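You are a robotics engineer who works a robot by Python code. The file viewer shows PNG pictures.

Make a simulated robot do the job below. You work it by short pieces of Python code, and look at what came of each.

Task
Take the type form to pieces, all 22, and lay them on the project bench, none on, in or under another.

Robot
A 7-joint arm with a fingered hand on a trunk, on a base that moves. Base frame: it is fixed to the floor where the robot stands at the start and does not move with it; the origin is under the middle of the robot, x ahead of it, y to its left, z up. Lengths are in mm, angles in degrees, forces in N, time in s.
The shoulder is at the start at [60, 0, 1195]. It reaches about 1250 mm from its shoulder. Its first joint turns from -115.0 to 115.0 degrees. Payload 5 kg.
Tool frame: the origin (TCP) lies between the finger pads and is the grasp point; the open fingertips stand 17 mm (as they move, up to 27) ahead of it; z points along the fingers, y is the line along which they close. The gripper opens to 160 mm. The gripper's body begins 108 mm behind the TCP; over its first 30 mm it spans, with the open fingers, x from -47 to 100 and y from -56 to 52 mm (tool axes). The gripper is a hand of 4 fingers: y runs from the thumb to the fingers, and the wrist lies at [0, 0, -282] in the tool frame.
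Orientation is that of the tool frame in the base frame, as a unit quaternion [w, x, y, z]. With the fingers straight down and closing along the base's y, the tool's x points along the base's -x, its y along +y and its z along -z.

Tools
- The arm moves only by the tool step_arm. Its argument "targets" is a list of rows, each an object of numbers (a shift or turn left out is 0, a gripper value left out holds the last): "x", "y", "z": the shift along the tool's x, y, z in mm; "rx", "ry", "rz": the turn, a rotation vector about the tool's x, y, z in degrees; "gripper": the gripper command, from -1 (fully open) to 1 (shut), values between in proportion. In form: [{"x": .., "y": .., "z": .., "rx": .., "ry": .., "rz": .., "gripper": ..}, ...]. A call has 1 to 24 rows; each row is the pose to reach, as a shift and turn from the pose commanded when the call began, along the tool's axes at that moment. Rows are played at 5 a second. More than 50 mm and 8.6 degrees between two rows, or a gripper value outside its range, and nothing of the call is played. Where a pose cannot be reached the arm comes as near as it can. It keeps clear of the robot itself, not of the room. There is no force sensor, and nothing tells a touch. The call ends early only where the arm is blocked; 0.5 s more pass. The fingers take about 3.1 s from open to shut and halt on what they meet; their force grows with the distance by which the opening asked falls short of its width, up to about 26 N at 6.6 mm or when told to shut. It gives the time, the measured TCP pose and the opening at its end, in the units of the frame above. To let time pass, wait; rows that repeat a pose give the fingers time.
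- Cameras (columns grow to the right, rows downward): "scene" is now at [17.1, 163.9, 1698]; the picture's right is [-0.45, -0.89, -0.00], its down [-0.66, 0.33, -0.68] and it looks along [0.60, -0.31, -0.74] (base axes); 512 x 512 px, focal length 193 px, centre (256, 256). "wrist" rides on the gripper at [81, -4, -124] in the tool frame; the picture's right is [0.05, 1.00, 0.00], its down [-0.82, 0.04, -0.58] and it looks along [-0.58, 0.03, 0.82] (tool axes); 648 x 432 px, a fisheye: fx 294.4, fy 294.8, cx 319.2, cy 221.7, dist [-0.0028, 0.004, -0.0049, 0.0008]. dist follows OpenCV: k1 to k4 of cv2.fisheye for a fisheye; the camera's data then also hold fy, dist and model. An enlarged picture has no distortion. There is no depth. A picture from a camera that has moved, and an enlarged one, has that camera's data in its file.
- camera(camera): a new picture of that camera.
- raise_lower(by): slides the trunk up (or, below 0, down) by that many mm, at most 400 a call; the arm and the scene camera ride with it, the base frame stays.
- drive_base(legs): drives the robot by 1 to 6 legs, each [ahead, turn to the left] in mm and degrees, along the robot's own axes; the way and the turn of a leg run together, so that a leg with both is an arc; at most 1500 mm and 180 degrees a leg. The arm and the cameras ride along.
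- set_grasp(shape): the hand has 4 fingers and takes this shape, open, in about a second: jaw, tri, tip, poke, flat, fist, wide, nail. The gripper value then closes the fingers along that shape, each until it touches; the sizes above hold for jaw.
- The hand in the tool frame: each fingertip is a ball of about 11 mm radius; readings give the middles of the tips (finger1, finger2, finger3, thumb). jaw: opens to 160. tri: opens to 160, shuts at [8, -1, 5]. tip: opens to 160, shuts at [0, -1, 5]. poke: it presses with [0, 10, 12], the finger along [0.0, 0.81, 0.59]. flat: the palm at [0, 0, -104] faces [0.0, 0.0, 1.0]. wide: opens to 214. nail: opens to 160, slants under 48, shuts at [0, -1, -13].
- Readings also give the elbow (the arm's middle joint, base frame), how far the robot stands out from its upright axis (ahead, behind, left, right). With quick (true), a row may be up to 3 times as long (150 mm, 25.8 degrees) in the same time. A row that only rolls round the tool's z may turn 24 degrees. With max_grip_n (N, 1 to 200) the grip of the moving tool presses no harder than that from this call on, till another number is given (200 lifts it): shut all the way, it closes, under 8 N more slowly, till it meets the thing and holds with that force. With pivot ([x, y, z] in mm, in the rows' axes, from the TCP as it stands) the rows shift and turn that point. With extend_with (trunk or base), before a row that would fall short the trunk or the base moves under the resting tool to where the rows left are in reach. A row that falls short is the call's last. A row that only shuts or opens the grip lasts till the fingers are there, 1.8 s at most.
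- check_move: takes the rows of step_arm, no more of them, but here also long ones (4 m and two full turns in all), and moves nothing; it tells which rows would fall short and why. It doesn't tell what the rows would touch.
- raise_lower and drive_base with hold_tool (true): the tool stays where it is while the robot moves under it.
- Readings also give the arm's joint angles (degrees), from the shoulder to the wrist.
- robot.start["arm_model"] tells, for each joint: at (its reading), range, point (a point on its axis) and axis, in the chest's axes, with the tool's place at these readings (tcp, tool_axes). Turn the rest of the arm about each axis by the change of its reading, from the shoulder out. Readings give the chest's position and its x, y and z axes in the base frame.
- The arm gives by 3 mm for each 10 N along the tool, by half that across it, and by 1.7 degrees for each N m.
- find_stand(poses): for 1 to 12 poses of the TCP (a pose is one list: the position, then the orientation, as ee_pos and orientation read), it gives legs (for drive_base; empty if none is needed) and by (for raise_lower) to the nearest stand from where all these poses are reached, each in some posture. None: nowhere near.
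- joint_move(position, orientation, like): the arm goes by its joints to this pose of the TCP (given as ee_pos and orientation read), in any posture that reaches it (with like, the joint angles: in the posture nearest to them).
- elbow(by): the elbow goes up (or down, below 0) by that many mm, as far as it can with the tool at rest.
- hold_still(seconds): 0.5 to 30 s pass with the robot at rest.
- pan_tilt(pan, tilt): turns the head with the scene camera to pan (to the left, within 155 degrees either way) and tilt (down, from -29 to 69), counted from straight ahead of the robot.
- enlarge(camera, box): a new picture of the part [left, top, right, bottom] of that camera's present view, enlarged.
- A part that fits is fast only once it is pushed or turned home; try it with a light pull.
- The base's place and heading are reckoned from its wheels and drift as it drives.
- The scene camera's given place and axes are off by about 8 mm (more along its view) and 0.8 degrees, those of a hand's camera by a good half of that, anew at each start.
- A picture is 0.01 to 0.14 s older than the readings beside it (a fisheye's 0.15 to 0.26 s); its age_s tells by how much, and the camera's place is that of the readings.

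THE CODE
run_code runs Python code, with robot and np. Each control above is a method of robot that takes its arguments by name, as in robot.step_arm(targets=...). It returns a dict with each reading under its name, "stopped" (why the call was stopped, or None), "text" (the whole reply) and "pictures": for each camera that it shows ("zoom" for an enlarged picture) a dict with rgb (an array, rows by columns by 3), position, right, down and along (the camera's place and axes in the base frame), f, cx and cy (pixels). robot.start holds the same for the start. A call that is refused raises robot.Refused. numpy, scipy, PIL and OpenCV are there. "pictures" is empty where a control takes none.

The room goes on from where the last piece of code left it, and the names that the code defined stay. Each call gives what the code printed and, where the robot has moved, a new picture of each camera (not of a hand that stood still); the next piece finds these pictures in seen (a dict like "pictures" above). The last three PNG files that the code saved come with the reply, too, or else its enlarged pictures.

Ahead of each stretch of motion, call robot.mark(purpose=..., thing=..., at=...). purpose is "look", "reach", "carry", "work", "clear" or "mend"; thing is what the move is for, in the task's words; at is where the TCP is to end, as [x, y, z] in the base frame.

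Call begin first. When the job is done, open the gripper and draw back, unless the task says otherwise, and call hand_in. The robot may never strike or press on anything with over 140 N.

Request:
begin()

```text
The code runs in /workdir/runs/start0.
t: 0.0
ee_pos: [430.4, -471.8, 1134.8]
orientation: [-0.001, 0.0, 1.0, 0.0]
opening: 160.1
shape: jaw
fingertips: [[29.4, 90.1, 7.0], [-0.6, 90.8, 6.8], [-30.2, 89.0, 7.3], [-0.2, -91.4, 3.5]]
joint angles: [77.6, 21.5, 31.7, 107.3, -13.6, 54.9, -129.8]
elbow: [129.4, -206.9, 1646.7]
trunk travel left (down, up): [-550.0, 440.0]
robot x, y, heading: [0.0, -1.4, 0.1]
stands out: [498.0, 310.0, 350.0, 580.0]
chest position: [0.7, -0.7, 1194.9]
chest axes: [[1.0, 0.0, 0.0], [0.0, 1.0, 0.0001], [0.0, -0.0001, 1.0]]
head pan, tilt: [-26.9, 47.4]
at 0 s; pictures: scene, wrist
```

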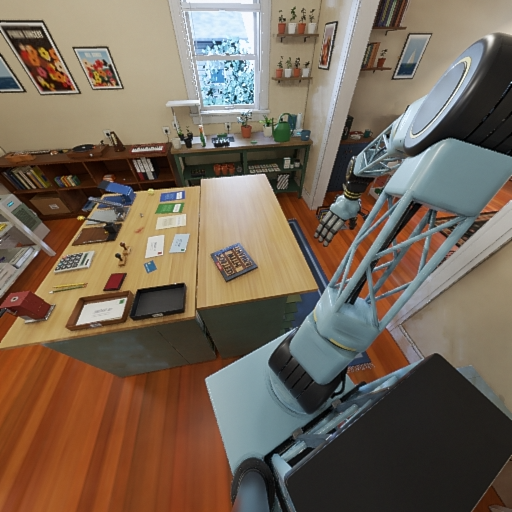

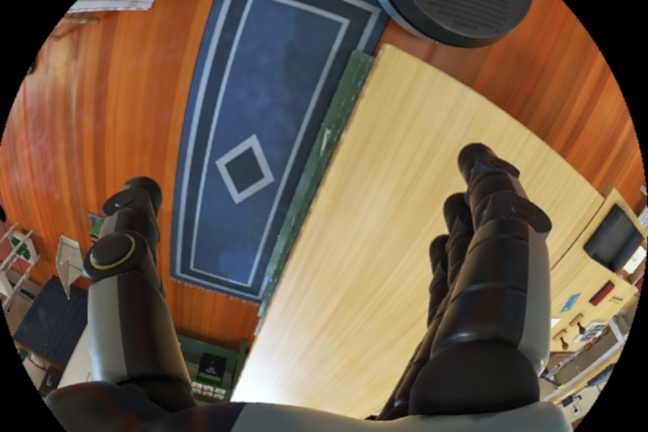

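```python
print(robot.start.keys())
print(robot.start['arm_model'])
for k,v in robot.start['pictures'].items():
    print(k,{a:b for a,b in v.items() if a!='rgb'})
from PIL import Image
r=robot.enlarge(camera='scene',box=[190,220,280,310])
print(r['text'])
print({a:b for a,b in r['pictures']['zoom'].items() if a!='rgb'}, r['pictures']['zoom']['rgb'].shape)
z0=r['pictures']['zoom']
r=robot.enlarge(camera='scene',box=[150,160,350,360])
z1=r['pictures']['zoom']
```

```text
dict_keys(['stopped', 'text', 't', 'ee_pos', 'orientation', 'opening', 'shape', 'fingertips', 'joint angles', 'elbow', 'trunk travel left (down, up)', 'robot x, y, heading', 'stands out', 'chest position', 'chest axes', 'head pan, tilt', 'pictures', 'arm_model'])
{'at': [77.61, 21.45, 31.67, 107.34, -13.64, 54.89, -129.82], 'range': [[-112.0, 112.0], [-18.0, 155.0], [-147.0, 147.0], [2.0, 147.0], [-164.0, 164.0], [-115.0, 115.0], [-172.0, 172.0]], 'point': [[60.0, 0.1, -99.9], [60.0, 0.1, 0.1], [71.7, -53.3, 139.5], [128.6, -206.7, 451.3], [233.3, -307.3, 400.9], [430.1, -471.7, 220.9], [430.1, -471.8, 150.9]], 'axis': [[0.0, -0.0001, -1.0], [0.9767, 0.2145, 0.0], [0.0784, -0.3571, 0.9308], [0.7265, 0.6598, 0.1919], [0.6283, -0.5246, -0.5745], [0.6404, 0.7681, -0.0011], [0.0, -0.0014, -1.0]], 'slides': [False, False, False, False, False, False, False], 'tcp': [430.1, -472.1, -60.8], 'tool_axes': [[-1.0, 0.0, 0.0], [0.0, 1.0, -0.0014], [0.0, -0.0014, -1.0]]}
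scene {'position': array([  17.1,  163.9, 1698. ]), 'right': array([-4.529e-01, -8.915e-01, -1.000e-04]), 'down': array([-0.6559,  0.3333, -0.6773]), 'along': array([ 0.6039, -0.3067, -0.7357]), 'f': 192.7, 'cx': 256.0, 'cy': 256.0, 'age_s': 0.126}
wrist {'position': array([ 349. , -476.2, 1259.2]), 'right': array([-0.0508,  0.9987, -0.0011]), 'down': array([0.8153, 0.0421, 0.5775]), 'along': array([ 0.5767,  0.0285, -0.8165]), 'f': 294.4, 'cx': 319.2, 'cy': 221.7, 'fy': 294.8, 'dist': array([-0.0028,  0.004 , -0.0049,  0.0008]), 'model': 'fisheye', 'age_s': 0.191}
5.69 times; it has an f, cx and cy of its own
{'position': array([  17.1,  163.9, 1698. ]), 'right': array([-4.529e-01, -8.915e-01, -1.000e-04]), 'down': array([-0.6559,  0.3333, -0.6773]), 'along': array([ 0.6039, -0.3067, -0.7357]), 'f': 1096.2, 'cx': 375.5, 'cy': 204.8, 'age_s': 0.126} (512, 512, 3)
at 0 s; pictures: 002_zoom.png, 003_zoom.png
```

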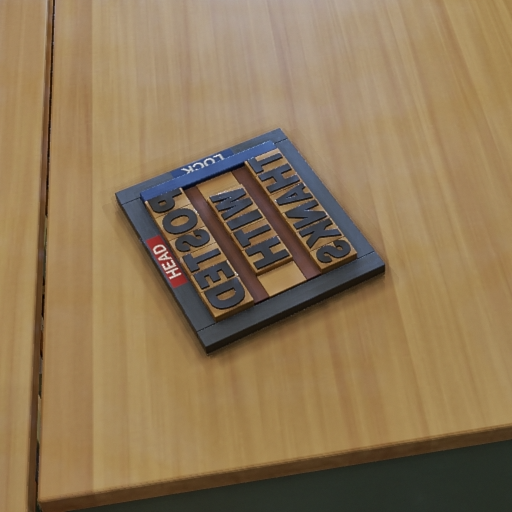

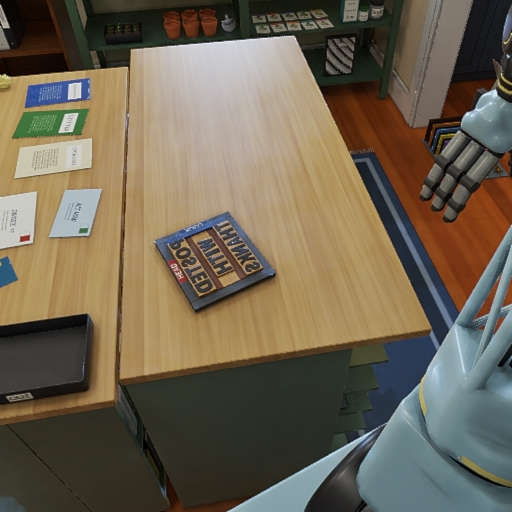

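```python
r=robot.enlarge(camera='scene',box=[207,237,261,291])
print(r['text'])
z2=r['pictures']['zoom']
Image.fromarray(z2['rgb']).resize((1280,1280),Image.LANCZOS).save('a.png')
print({a:b for a,b in z2.items() if a!='rgb'})
```

```text
9.48 times; it has an f, cx and cy of its own
{'position': array([  17.1,  163.9, 1698. ]), 'right': array([-4.529e-01, -8.915e-01, -1.000e-04]), 'down': array([-0.6559,  0.3333, -0.6773]), 'along': array([ 0.6039, -0.3067, -0.7357]), 'f': 1827.1, 'cx': 464.6, 'cy': 180.1, 'age_s': 0.126}
at 0 s; pictures: a.png
```

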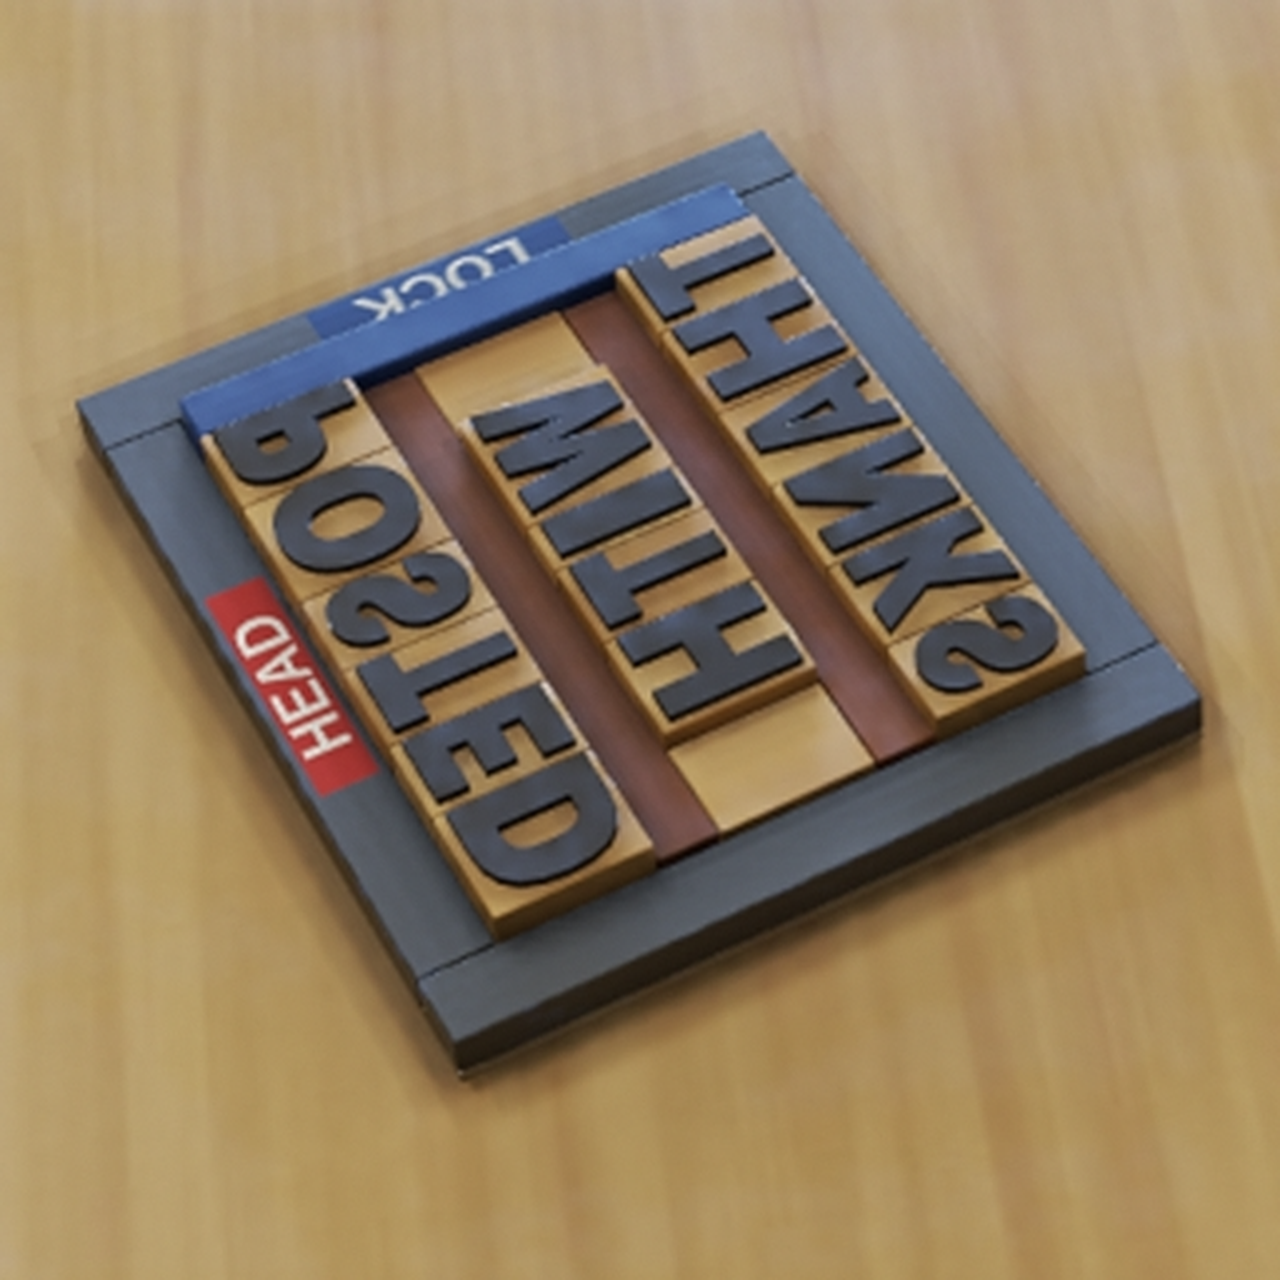

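```python
import cv2
from scipy.spatial.transform import Rotation as Rot
def ray(c,u,v):
    if c.get('model')=='fisheye':
        K=np.array([[c['f'],0,c['cx']],[0,c['fy'],c['cy']],[0,0,1.]])
        p=cv2.fisheye.undistortPoints(np.array([[[u,v]]],float),K,np.array(c['dist'],float))[0,0]
        x,y=p
    else:
        x=(u-c['cx'])/c['f'];y=(v-c['cy'])/c['f']
    d=np.array(c['right'])*x+np.array(c['down'])*y+np.array(c['along'])
    return np.array(c['position'],float),d/np.linalg.norm(d)
def onz(c,u,v,z):
    o,d=ray(c,u,v);return o+d*(z-o[2])/d[2]
def tri(rays):
    A=np.zeros((3,3));b=np.zeros(3)
    for o,d in rays:
        M=np.eye(3)-np.outer(d,d);A+=M;b+=M@o
    p=np.linalg.solve(A,b)
    return p,[float(np.linalg.norm(np.cross(p-o,d))) for o,d in rays]
def proj(c,P):
    P=np.atleast_2d(np.array(P,float))-np.array(c['position'])
    X=np.stack([P@np.array(c['right']),P@np.array(c['down']),P@np.array(c['along'])],1)
    if c.get('model')=='fisheye':
        r=np.hypot(X[:,0],X[:,1]);th=np.arctan2(r,X[:,2]);k=c['dist']
        td=th*(1+k[0]*th**2+k[1]*th**4+k[2]*th**6+k[3]*th**8)
        s=td/np.maximum(r,1e-9)
        return np.stack([c['cx']+c['f']*X[:,0]*s,c['cy']+c['fy']*X[:,1]*s],1)
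    return np.stack([c['cx']+c['f']*X[:,0]/X[:,2],c['cy']+c['f']*X[:,1]/X[:,2]],1)
S0=robot.start['pictures']['scene'];W0=robot.start['pictures']['wrist']
print(tri([ray(z1,430,330),ray(W0,385,44)]))
print(tri([ray(z1,119,380),ray(W0,606,197)]))
r=robot.enlarge(camera='wrist',box=[340,10,430,100]);za=r['pictures']['zoom']
r=robot.enlarge(camera='scene',box=[295,270,335,310]);zb=r['pictures']['zoom']
r=robot.enlarge(camera='scene',box=[215,265,245,295]);zc=r['pictures']['zoom']
```

```text
(array([ 355.90721096, -381.8326263 ,  838.93992394]), [11.486879467321662, 11.486879467321653])
(array([534.40950964, 218.24438005, 850.25205309]), [3.1771083545795507, 3.177108354579403])
at 0 s; pictures: 005_zoom.png, 006_zoom.png, 007_zoom.png
```

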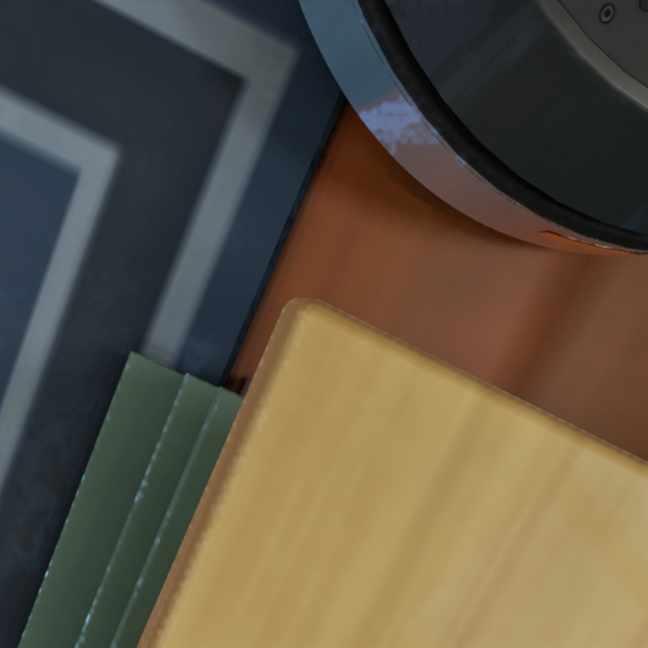

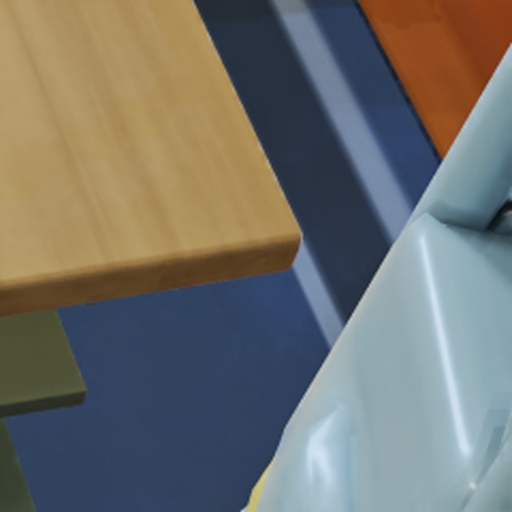

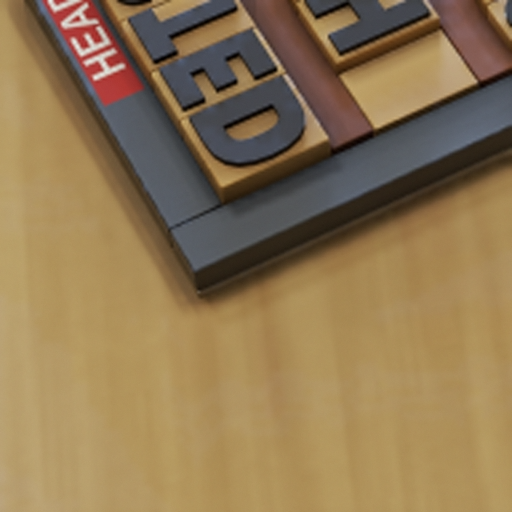

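```python
print(tri([ray(zb,301,235),ray(za,298,300)]))
np.set_printoptions(precision=1,suppress=True)
ZT=845
for n,(u,v) in dict(NL=(119,380),NR=(430,330),FR=(296,36),FL=(130,50)).items():
    print(n,onz(z1,u,v,ZT))
k=512/1280
pts=dict(c1=(76,402),c2=(763,130),c3=(1202,697),c4=(457,1043))
Q={n:onz(z2,u*k,v*k,ZT+16) for n,(u,v) in pts.items()}
print(Q)
for a,b in [('c1','c2'),('c2','c3'),('c3','c4'),('c4','c1')]:
    d=Q[b]-Q[a];print(a,b,np.linalg.norm(d),np.degrees(np.arctan2(d[1],d[0])))
def height(c,top,bot,zb):
    B=onz(c,*bot,zb);o,d=ray(c,*top)
    p,e=tri([(o,d),(B,np.array([0,0,1.]))]);return p[2]-zb,e
print(height(z2,(457*k,1043*k),(461*k,1076*k),ZT))
print(height(z2,(1202*k,697*k),(1199*k,738*k),ZT))
print(height(z2,(494*k,920*k),(496*k,939*k),ZT+16))
print(height(z2,(1085*k,655*k),(1084*k,674*k),ZT+16))
def rect(c,z,x0,x1,y0,y1,s):
    xs=np.arange(x1,x0,-1/s);ys=np.arange(y1,y0,-1/s)
    Y,X=np.meshgrid(ys,xs)
    uv=proj(c,np.stack([X.ravel(),Y.ravel(),np.full(X.size,z)],1)).astype(np.float32)
    return cv2.remap(c['rgb'],uv[:,0].reshape(X.shape)-.5,uv[:,1].reshape(X.shape)-.5,cv2.INTER_CUBIC)
im=rect(z1,ZT,200,1600,-600,500,0.7);Image.fromarray(im).save('a.png')
```

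```text
(array([ 355.18616998, -382.74532791,  844.71388696]), [11.077507632204568, 11.077507632204519])
NL [541.4 219.  845. ]
NR [ 364.1 -373.6  845. ]
FR [1656.3 -775.3  845. ]
FL [1833.4 -171.3  845. ]
{'c1': array([842.5,  50.9, 861. ]), 'c2': array([ 855.6, -142.9,  861. ]), 'c3': array([ 628.8, -157.6,  861. ]), 'c4': array([615.3,  35.9, 861. ])}
c1 c2 194.26853597210044 -86.15903299402466
c2 c3 227.17212894161855 -176.31182600750546
c3 c4 193.92209393198516 93.9971871485277
c4 c1 227.70020683595308 3.7758844580955575
(np.float64(12.591448487959155), [0.26604842324801165, 0.2660484232479804])
(np.float64(15.438808661165808), [0.3103979387332638, 0.310397938733291])
(np.float64(7.063036088201557), [0.15409758676886673, 0.154097586768835])
(np.float64(7.017594278628621), [0.16279902357060405, 0.16279902357056425])
at 0 s; pictures: a.png
```

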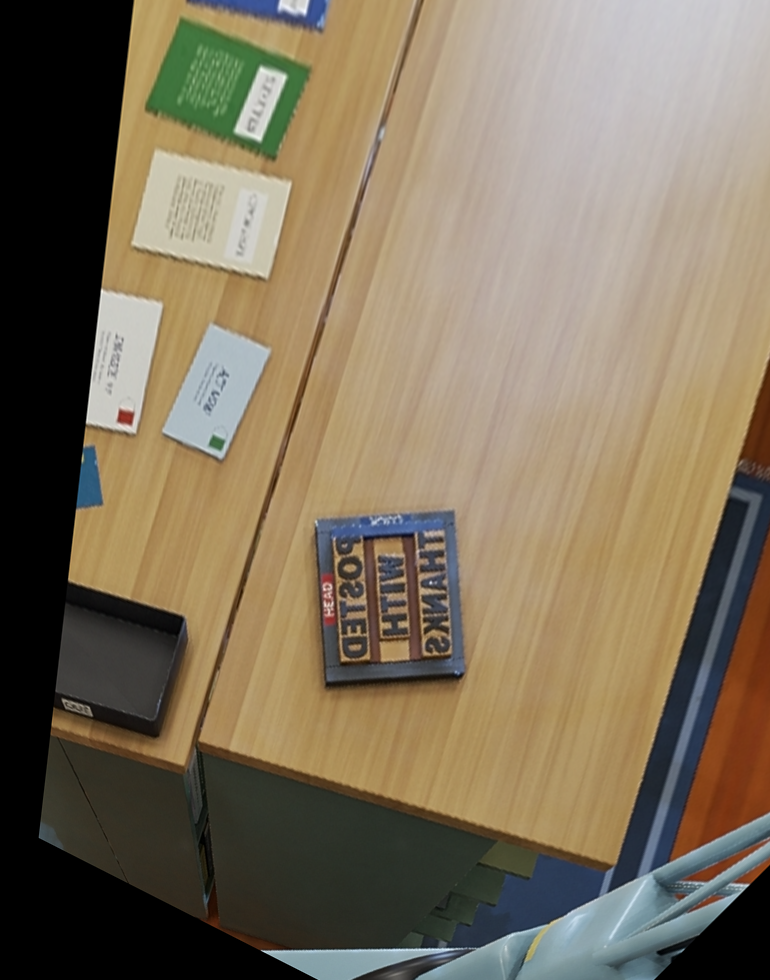

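```python
from PIL import ImageDraw
def rectf(c,z,org,ang,a0,a1,b0,b1,s,grid=10):
    # picture: up = +a (along ang), left = +b
    ca,sa=np.cos(np.radians(ang)),np.sin(np.radians(ang))
    As=np.arange(a1,a0,-1/s);Bs=np.arange(b1,b0,-1/s)
    B,A=np.meshgrid(Bs,As)
    X=org[0]+A*ca-B*sa;Y=org[1]+A*sa+B*ca
    uv=proj(c,np.stack([X.ravel(),Y.ravel(),np.full(X.size,z)],1)).astype(np.float32)
    im=cv2.remap(c['rgb'],uv[:,0].reshape(X.shape)-.5,uv[:,1].reshape(X.shape)-.5,cv2.INTER_CUBIC)
    im=Image.fromarray(im);d=ImageDraw.Draw(im)
    if grid:
        for a in range(int(np.ceil(a0/grid))*grid,int(a1),grid):
            y=(a1-a)*s;d.line([(0,y),(12,y)],fill=(255,255,0));d.text((14,y-5),str(a),fill=(255,255,255))
        for b in range(int(np.ceil(b0/grid))*grid,int(b1),grid):
            x=(b1-b)*s;d.line([(x,0),(x,12)],fill=(255,255,0));d.text((x-8,14),str(b),fill=(255,255,255))
    return im
org=np.mean(list(Q.values()),0);print(org)
rectf(z2,ZT+16,org,3.8,-130,130,-120,120,4.5).save('a.png')
rectf(z2,ZT+23,org,3.8,-130,130,-120,120,4.5).save('b.png')
```

```text
[735.6 -53.4 861. ]
at 0 s; pictures: a.png, b.png
```

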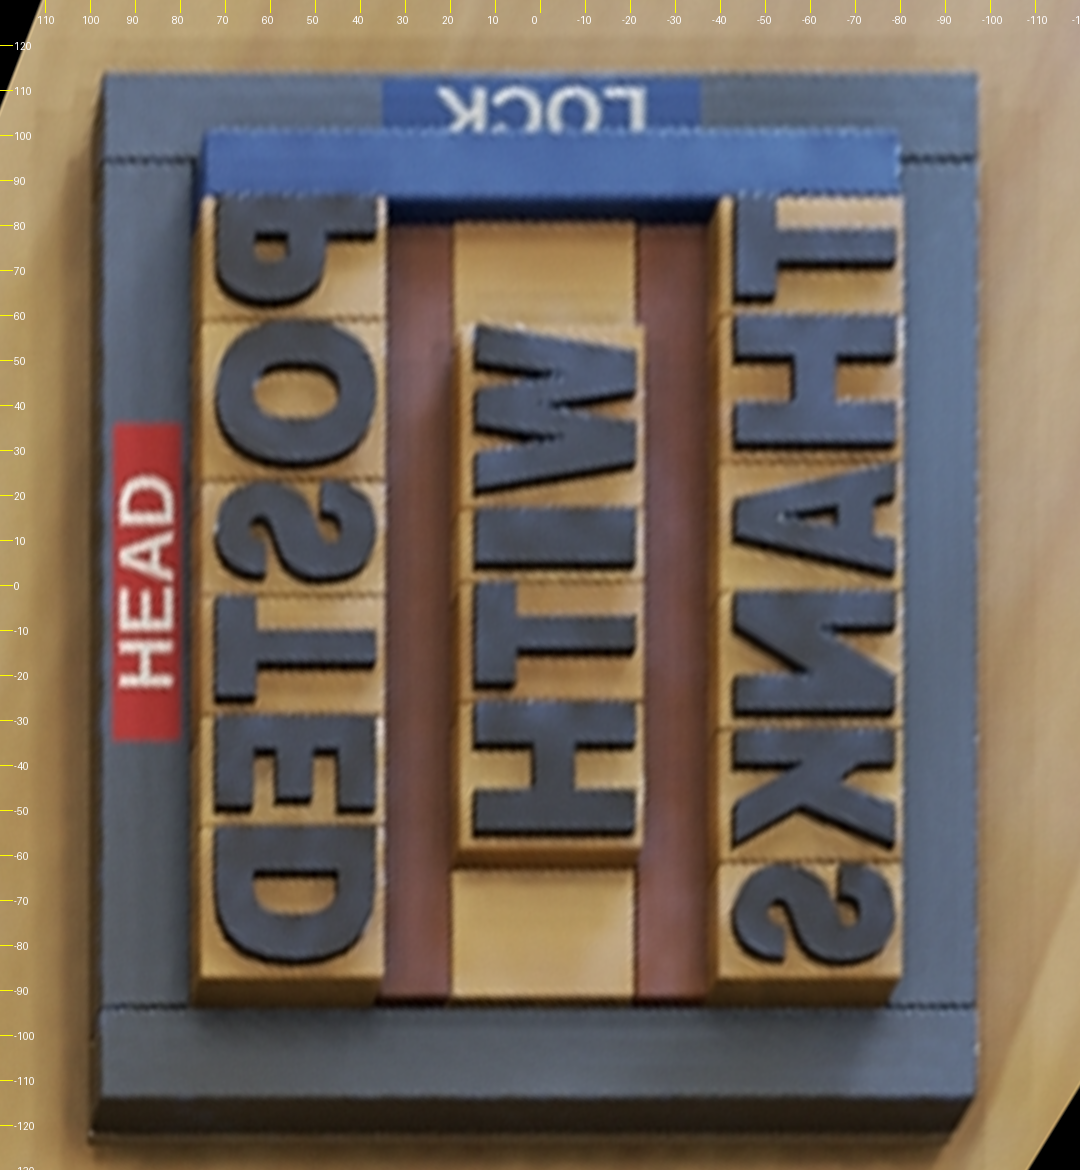

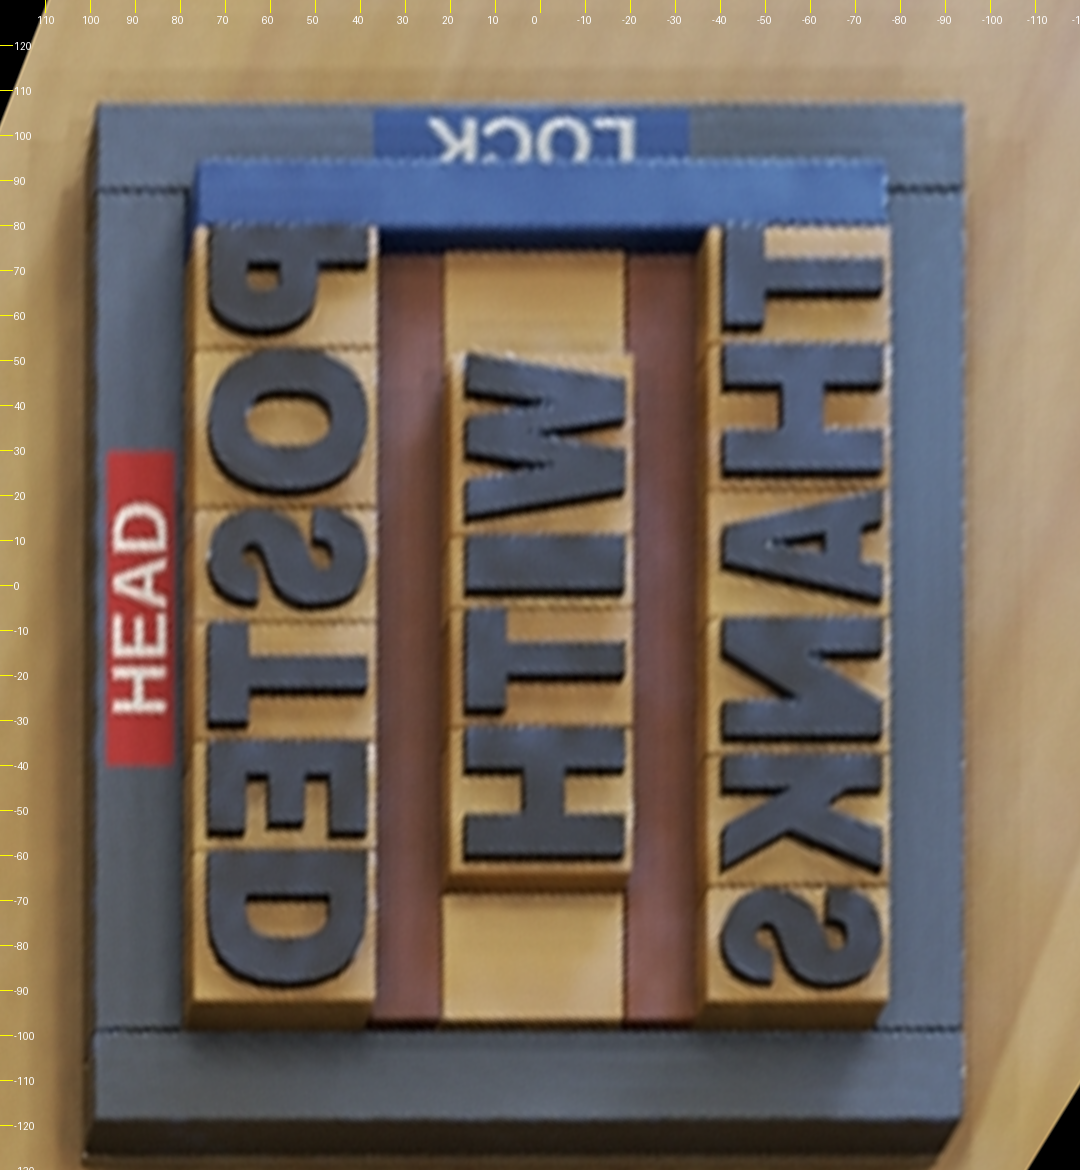

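```python
def Ryaw(yaw):
    # tool z down; tool y along base direction (90+yaw) degrees
    return Rot.from_euler('z',yaw,degrees=True)*Rot.from_quat([0,1,0,0])
def q2R(q): return Rot.from_quat([q[1],q[2],q[3],q[0]])
def R2q(R):
    x,y,z,w=R.as_quat();return [float(w),float(x),float(y),float(z)]
def gv(op): return float(np.clip(1-op/80.,-1,1))
cmd=dict(p=np.array([430.1,-472.0,1134.8]),R=Ryaw(0),g=-1.0)
def mkrows(poses):
    rows=[]
    for p,R,g in poses:
        d=cmd['R'].inv().apply(np.array(p,float)-cmd['p']);rv=(cmd['R'].inv()*R).as_rotvec(degrees=True)
        rows.append(dict(x=float(d[0]),y=float(d[1]),z=float(d[2]),rx=float(rv[0]),ry=float(rv[1]),rz=float(rv[2]),gripper=float(g)))
    return rows
def F(a,b,z,o=None,ang=None):
    o=org if o is None else o; ang=FANG if ang is None else ang
    ca,sa=np.cos(np.radians(ang)),np.sin(np.radians(ang))
    return np.array([o[0]+a*ca-b*sa,o[1]+a*sa+b*ca,z])
FANG=3.8
for yaw in (FANG+90,FANG-90):
    ps=[(F(87,0,1000),Ryaw(yaw),0),(F(87,0,865),Ryaw(yaw),0)]
    print(yaw,robot.check_move(targets=mkrows(ps))['text'])
ps=[(F(0,0,1000),Ryaw(FANG),0),(F(0,0,865),Ryaw(FANG),0),([850,-400,860],Ryaw(FANG),0),([480,-330,860],Ryaw(FANG),0),([950,-200,860],Ryaw(FANG),0)]
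print(robot.check_move(targets=mkrows(ps))['text'])
r=robot.enlarge(camera='scene',box=[305,185,365,250])
r=robot.enlarge(camera='wrist',box=[420,120,560,260])
r=robot.enlarge(camera='wrist',box=[70,160,210,300])
```

```text
93.8 every row is in reach
fingertips at the last pose, as now bent (base frame): [[735.0, -84.0, 857.0], [733.0, -54.0, 857.0], [731.0, -24.0, 857.0], [914.0, -42.0, 860.0]]
-86.2 every row is in reach
fingertips at the last pose, as now bent (base frame): [[910.0, -12.0, 857.0], [912.0, -42.0, 857.0], [914.0, -72.0, 857.0], [731.0, -54.0, 860.0]]
every row is in reach
fingertips at the last pose, as now bent (base frame): [[914.0, -113.0, 852.0], [944.0, -111.0, 852.0], [974.0, -109.0, 852.0], [956.0, -292.0, 855.0]]
at 0 s; pictures: scene, wrist, 011_zoom.png, 012_zoom.png, 013_zoom.png
```

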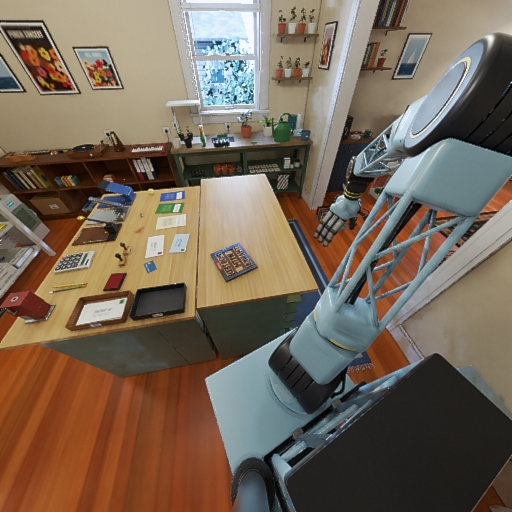

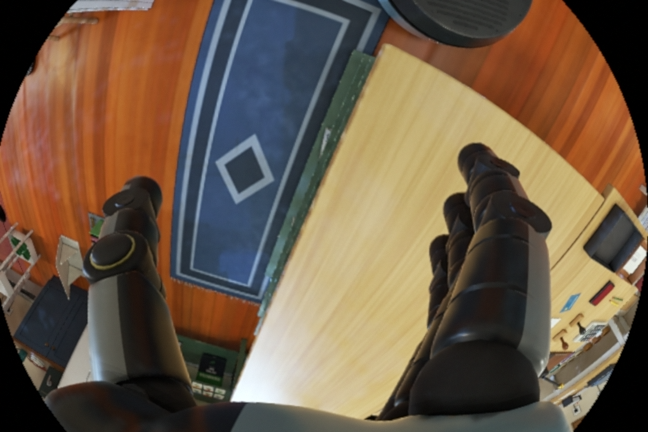

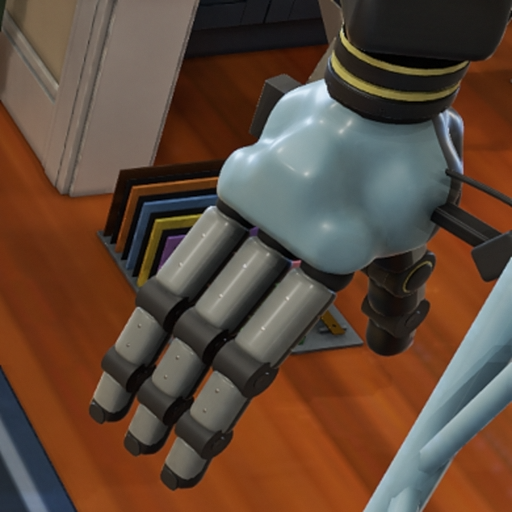

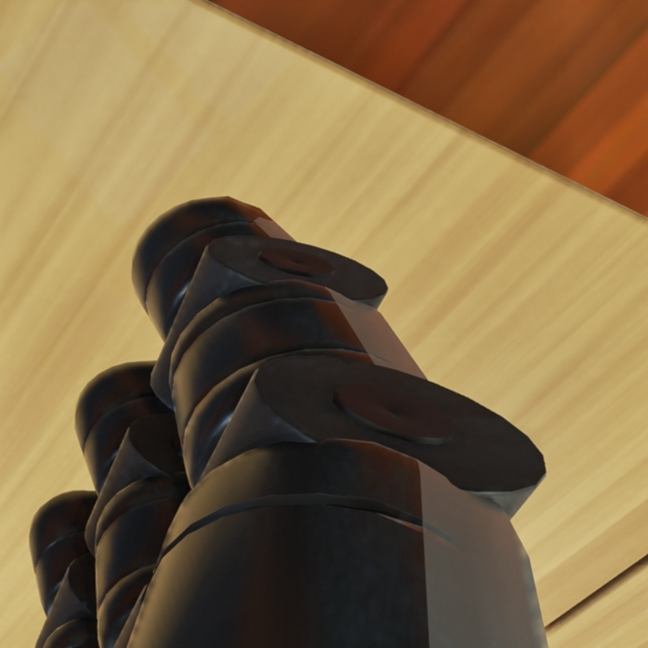

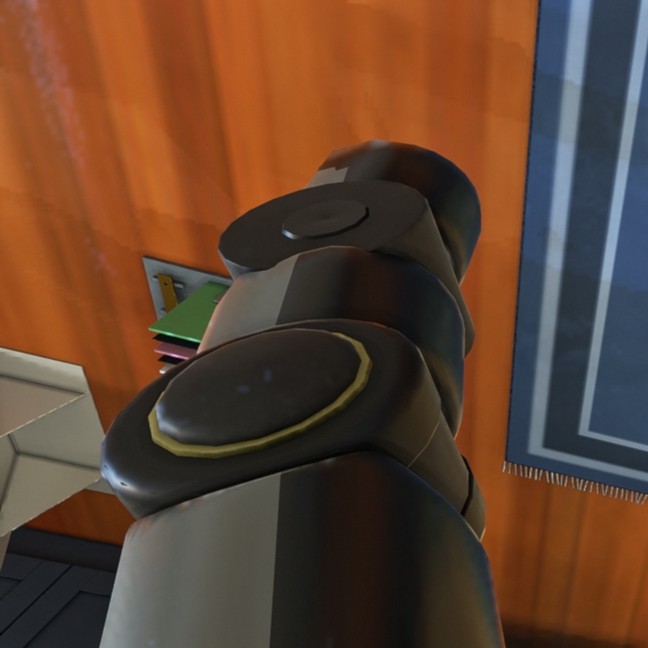

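```python
from scipy.spatial.transform import Slerp
LOG=[]
def show(r):
    print('t',r['t'],'pos',r['ee_pos'],'err',np.array(r['ee_pos'])-cmd['p'],'op',r['opening'],'tips',r['fingertips'],'stop',r['stopped'])
def play(poses,verbose=True,**kw):
    r=None
    for i in range(0,len(poses),24):
        ch=poses[i:i+24]
        r=robot.step_arm(targets=mkrows(ch),**kw)
        cmd['p']=np.array(ch[-1][0],float);cmd['R']=ch[-1][1];cmd['g']=ch[-1][2]
        LOG.append((dict(cmd),r))
        if r['stopped']:
            print('STOPPED',r['text'])
            cmd['p']=np.array(r['ee_pos'],float);cmd['R']=q2R(r['orientation'])
            raise RuntimeError('stopped')
    if verbose: show(r)
    return r
def seg(p0,R0,g0,p1,R1,g1,step=45,n=None,ease=False):
    p0=np.array(p0,float);p1=np.array(p1,float)
    ang=np.degrees((R0.inv()*R1).magnitude())
    if n is None: n=int(max(1,np.ceil(np.linalg.norm(p1-p0)/step),np.ceil(ang/8.2)))
    sl=Slerp([0,1],Rot.concatenate([R0,R1]))
    out=[]
    for i in range(1,n+1):
        t=i/n
        out.append((p0+(p1-p0)*t,sl(t),g0+(g1-g0)*t))
    return out
def go(p,R=None,op=None,step=45,n=None,verbose=True,**kw):
    R=cmd['R'] if R is None else R; g=cmd['g'] if op is None else gv(op)
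    return play(seg(cmd['p'],cmd['R'],cmd['g'],p,R,g,step,n),verbose,**kw)
robot.mark(purpose='reach',thing='lock bar',at=[float(v) for v in F(87,0,865)])
r=robot.set_grasp(shape='nail');print(r['text'])
r=go(F(60,-10,985),Ryaw(FANG-90),op=46,n=16)
print(r['text'])
V1=r
```

```text
t: 0.9
ee_pos: [430.4, -471.8, 1134.8]
orientation: [-0.001, 0.0, 1.0, 0.0]
opening: 160.1
shape: nail
fingertips: [[29.8, 123.2, -14.0], [-0.6, 90.8, 6.8], [-30.1, 123.8, -14.6], [-0.1, -92.8, 4.3]]
joint angles: [77.6, 21.5, 31.7, 107.3, -13.6, 54.9, -129.8]
elbow: [129.4, -206.9, 1646.7]
trunk travel left (down, up): [-550.0, 440.0]
robot x, y, heading: [0.0, -1.4, 0.1]
stands out: [498.0, 310.0, 350.0, 581.0]
chest position: [0.7, -0.7, 1194.9]
chest axes: [[1.0, 0.0, 0.0], [0.0, 1.0, 0.0001], [0.0, -0.0001, 1.0]]
head pan, tilt: [-26.9, 47.4]
t 4.7 pos [794.8, -59.4, 984.2] err [-1.3  0.  -0.8] op 50.0 tips [[29.9, 120.6, -11.2], [-0.4, 34.0, -10.6], [-29.7, 120.7, -10.7], [1.0, -38.0, -11.3]] stop None
t: 4.7
ee_pos: [794.8, -59.4, 984.2]
orientation: [0.0, 0.684, 0.729, -0.001]
opening: 50.0
shape: nail
fingertips: [[29.9, 120.6, -11.2], [-0.4, 34.0, -10.6], [-29.7, 120.7, -10.7], [1.0, -38.0, -11.3]]
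joint angles: [12.5, 42.4, 11.8, 89.5, -10.6, 49.4, -0.4]
elbow: [420.6, -70.4, 1537.7]
joints allow a turn about the tool's z of: [220.0, -200.0]
trunk travel left (down, up): [-550.0, 440.0]
robot x, y, heading: [-0.1, -1.4, 0.1]
stands out: [933.0, 310.0, 350.0, 350.0]
chest position: [0.3, -0.7, 1195.3]
chest axes: [[1.0, -0.0002, 0.0003], [0.0002, 1.0, 0.0002], [-0.0003, -0.0002, 1.0]]
head pan, tilt: [-26.9, 47.4]
at 5 s; pictures: scene, wrist
```

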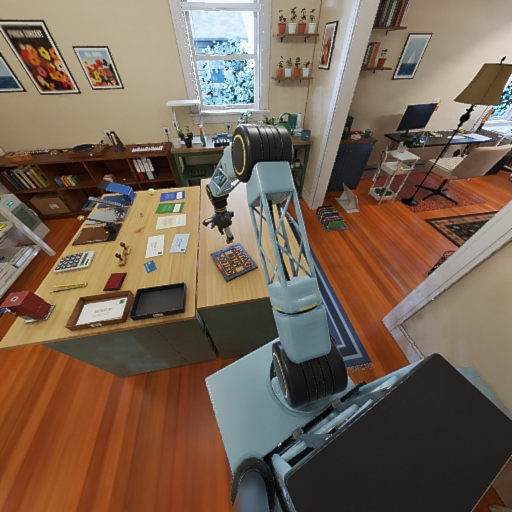

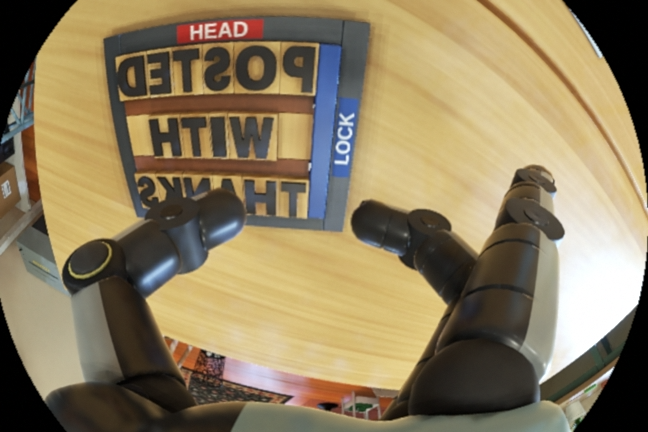

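```python
W1=seen['wrist'];S1=seen['scene']
e1=robot.enlarge(camera='wrist',box=[190,110,410,330])['pictures']['zoom']
e2=robot.enlarge(camera='wrist',box=[90,0,390,300])['pictures']['zoom']
e3=robot.enlarge(camera='scene',box=[195,195,265,265])['pictures']['zoom']
for e in (W1,e1,e2): print({a:(np.round(b,4).tolist() if isinstance(b,np.ndarray) else b) for a,b in e.items() if a!='rgb'})
```

```text
{'position': [787.2, 21.7, 1108.1], 'right': [0.9935, 0.114, -0.0034], 'down': [0.0948, -0.8098, 0.5789], 'along': [0.0631, -0.5755, -0.8155], 'f': 294.4, 'cx': 319.2, 'cy': 221.7, 'fy': 294.8, 'dist': [-0.0028, 0.004, -0.0049, 0.0008], 'model': 'fisheye', 'age_s': 0.193}
{'position': [787.2, 21.7, 1108.1], 'right': [0.9935, 0.114, -0.0034], 'down': [0.0948, -0.8098, 0.5789], 'along': [0.0631, -0.5755, -0.8155], 'f': 769.4, 'cx': 385.5, 'cy': 329.5, 'age_s': 0.193}
{'position': [787.2, 21.7, 1108.1], 'right': [0.9935, 0.114, -0.0034], 'down': [0.0948, -0.8098, 0.5789], 'along': [0.0631, -0.5755, -0.8155], 'f': 386.4, 'cx': 528.9, 'cy': 512.0, 'age_s': 0.193}
at 5 s; pictures: 018_zoom.png, 019_zoom.png, 020_zoom.png
```

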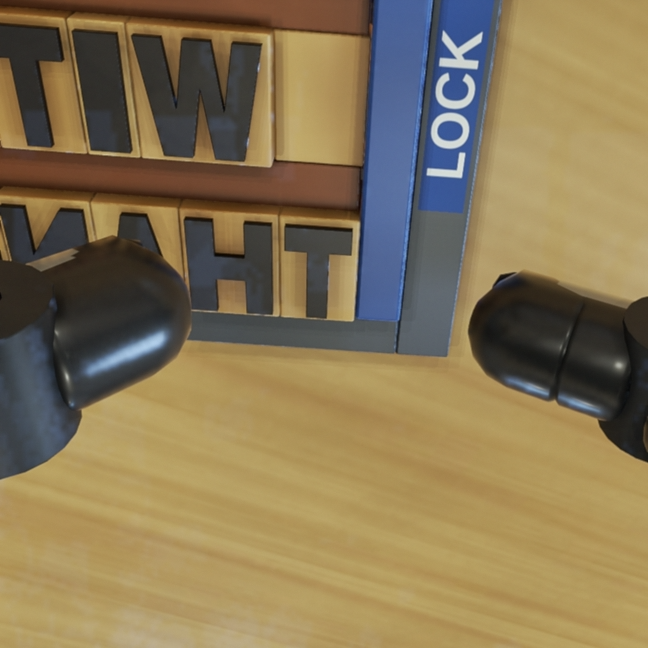

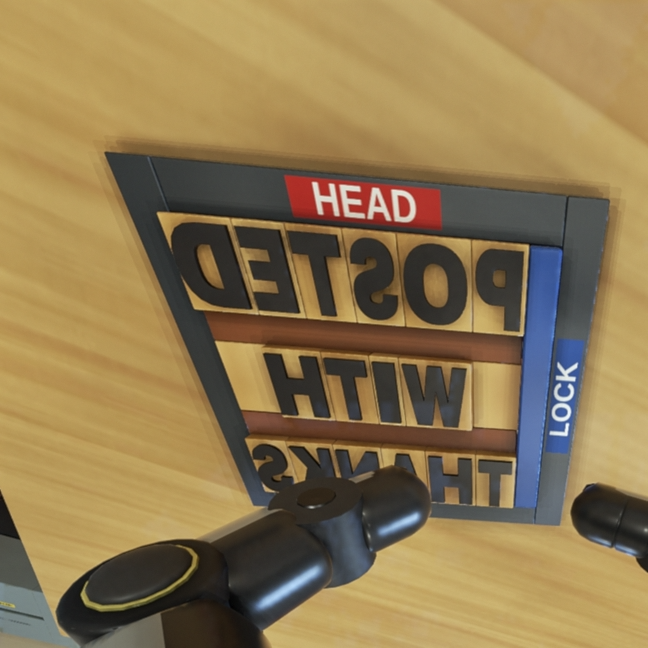

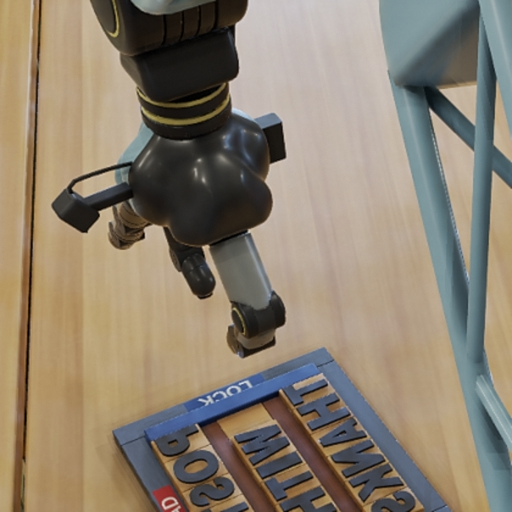

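```python
e4=robot.enlarge(camera='scene',box=[214,222,238,246])['pictures']['zoom']
e5=robot.enlarge(camera='wrist',box=[340,180,440,280])['pictures']['zoom']
e6=robot.enlarge(camera='wrist',box=[160,170,260,270])['pictures']['zoom']
def tipsW(r):
    R=q2R(r['orientation']);return np.array(r['ee_pos'])+R.apply(np.array(r['fingertips']))
T=tipsW(V1)
for e in (e1,e4,e5,e6): print(proj(e,T[[1,3]]))
print(T)
# chase corners
for n,(uv,uw) in dict(c1=((76,402),(609,199)),c2=((763,130),(560,526)),c4=((457,1043),(106,152))).items():
    print(n,tri([ray(z2,uv[0]*k,uv[1]*k),ray(e2,*uw)]))
```

```text
[[564.  343.5]
 [165.9 322.7]]
[[247.4 237.2]
 [332.8 357.7]]
[[ 281.9  301.8]
 [-622.2  254.5]]
[[1346.1  363.3]
 [ 516.9  320. ]]
[[913.3 -21.9 995.2]
 [828.8 -57.6 994.8]
 [917.2 -81.3 994.8]
 [756.8 -60.8 995.6]]
c1 (array([823.4,  46.8, 877.9]), [6.6943008996025855, 6.69430089960251])
c2 (array([ 824.9, -133.8,  895. ]), [3.5633132392210856, 3.563313239221053])
c4 (array([600.8,  34.9, 880.9]), [4.085617584916122, 4.085617584916153])
at 5 s; pictures: 021_zoom.png, 022_zoom.png, 023_zoom.png
```

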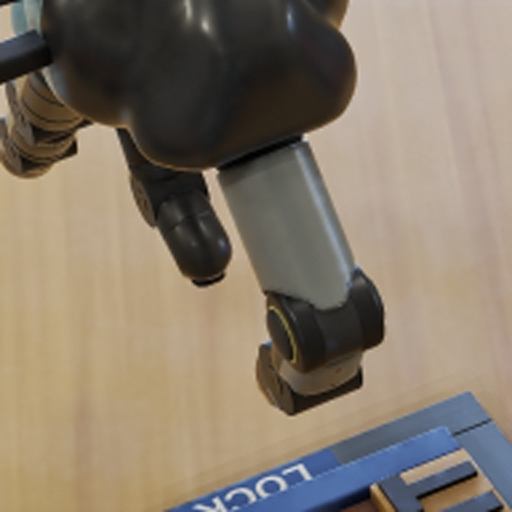

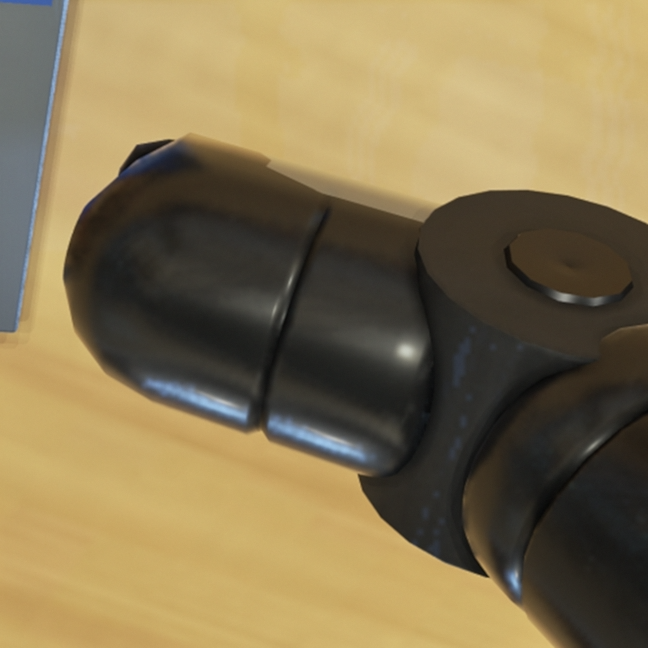

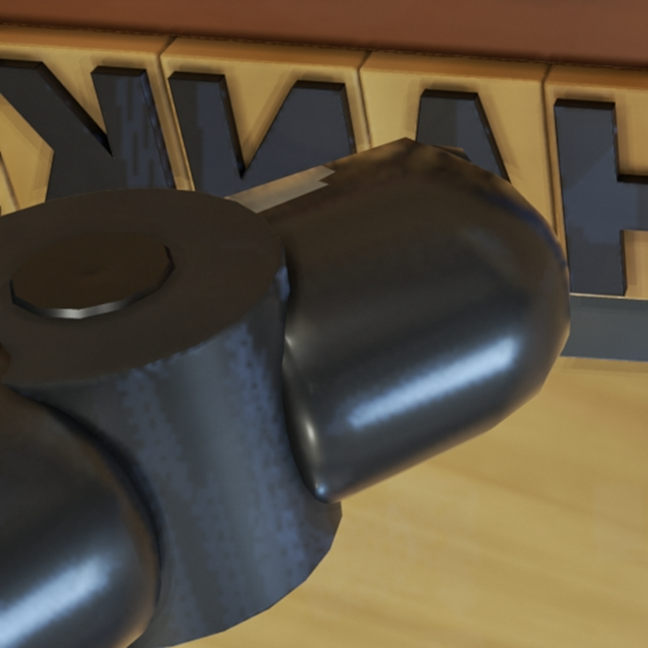

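```python
def zoomat(cam,u,v,h=27):
    W,H=(648,432) if cam=='wrist' else (512,512)
    l=int(np.clip(round(u-h),0,W-2*h));t=int(np.clip(round(v-h),0,H-2*h))
    return robot.enlarge(camera=cam,box=[l,t,l+2*h,t+2*h])['pictures']['zoom']
def montage(zs,name,cols=3,size=None,labels=None):
    n=len(zs);s=zs[0]['rgb'].shape[0]
    M=Image.new('RGB',(s*cols,s*((n+cols-1)//cols)))
    for i,z in enumerate(zs):
        im=Image.fromarray(z['rgb']);M.paste(im,(s*(i%cols),s*(i//cols)))
    M.save(name)
zw=[zoomat('wrist',*p) for p in [(369,27),(343,220),(105,40),(140,210)]]
print([z['rgb'].shape for z in zw])
montage(zw,'a.png',2)
zs_=[zoomat('scene',*proj(S1,Q[n])[0],h=12) for n in ('c1','c2','c4','c3')]
montage(zs_,'b.png',2)
```

```text
[(648, 648, 3), (648, 648, 3), (648, 648, 3), (648, 648, 3)]
at 5 s; pictures: a.png, b.png
```

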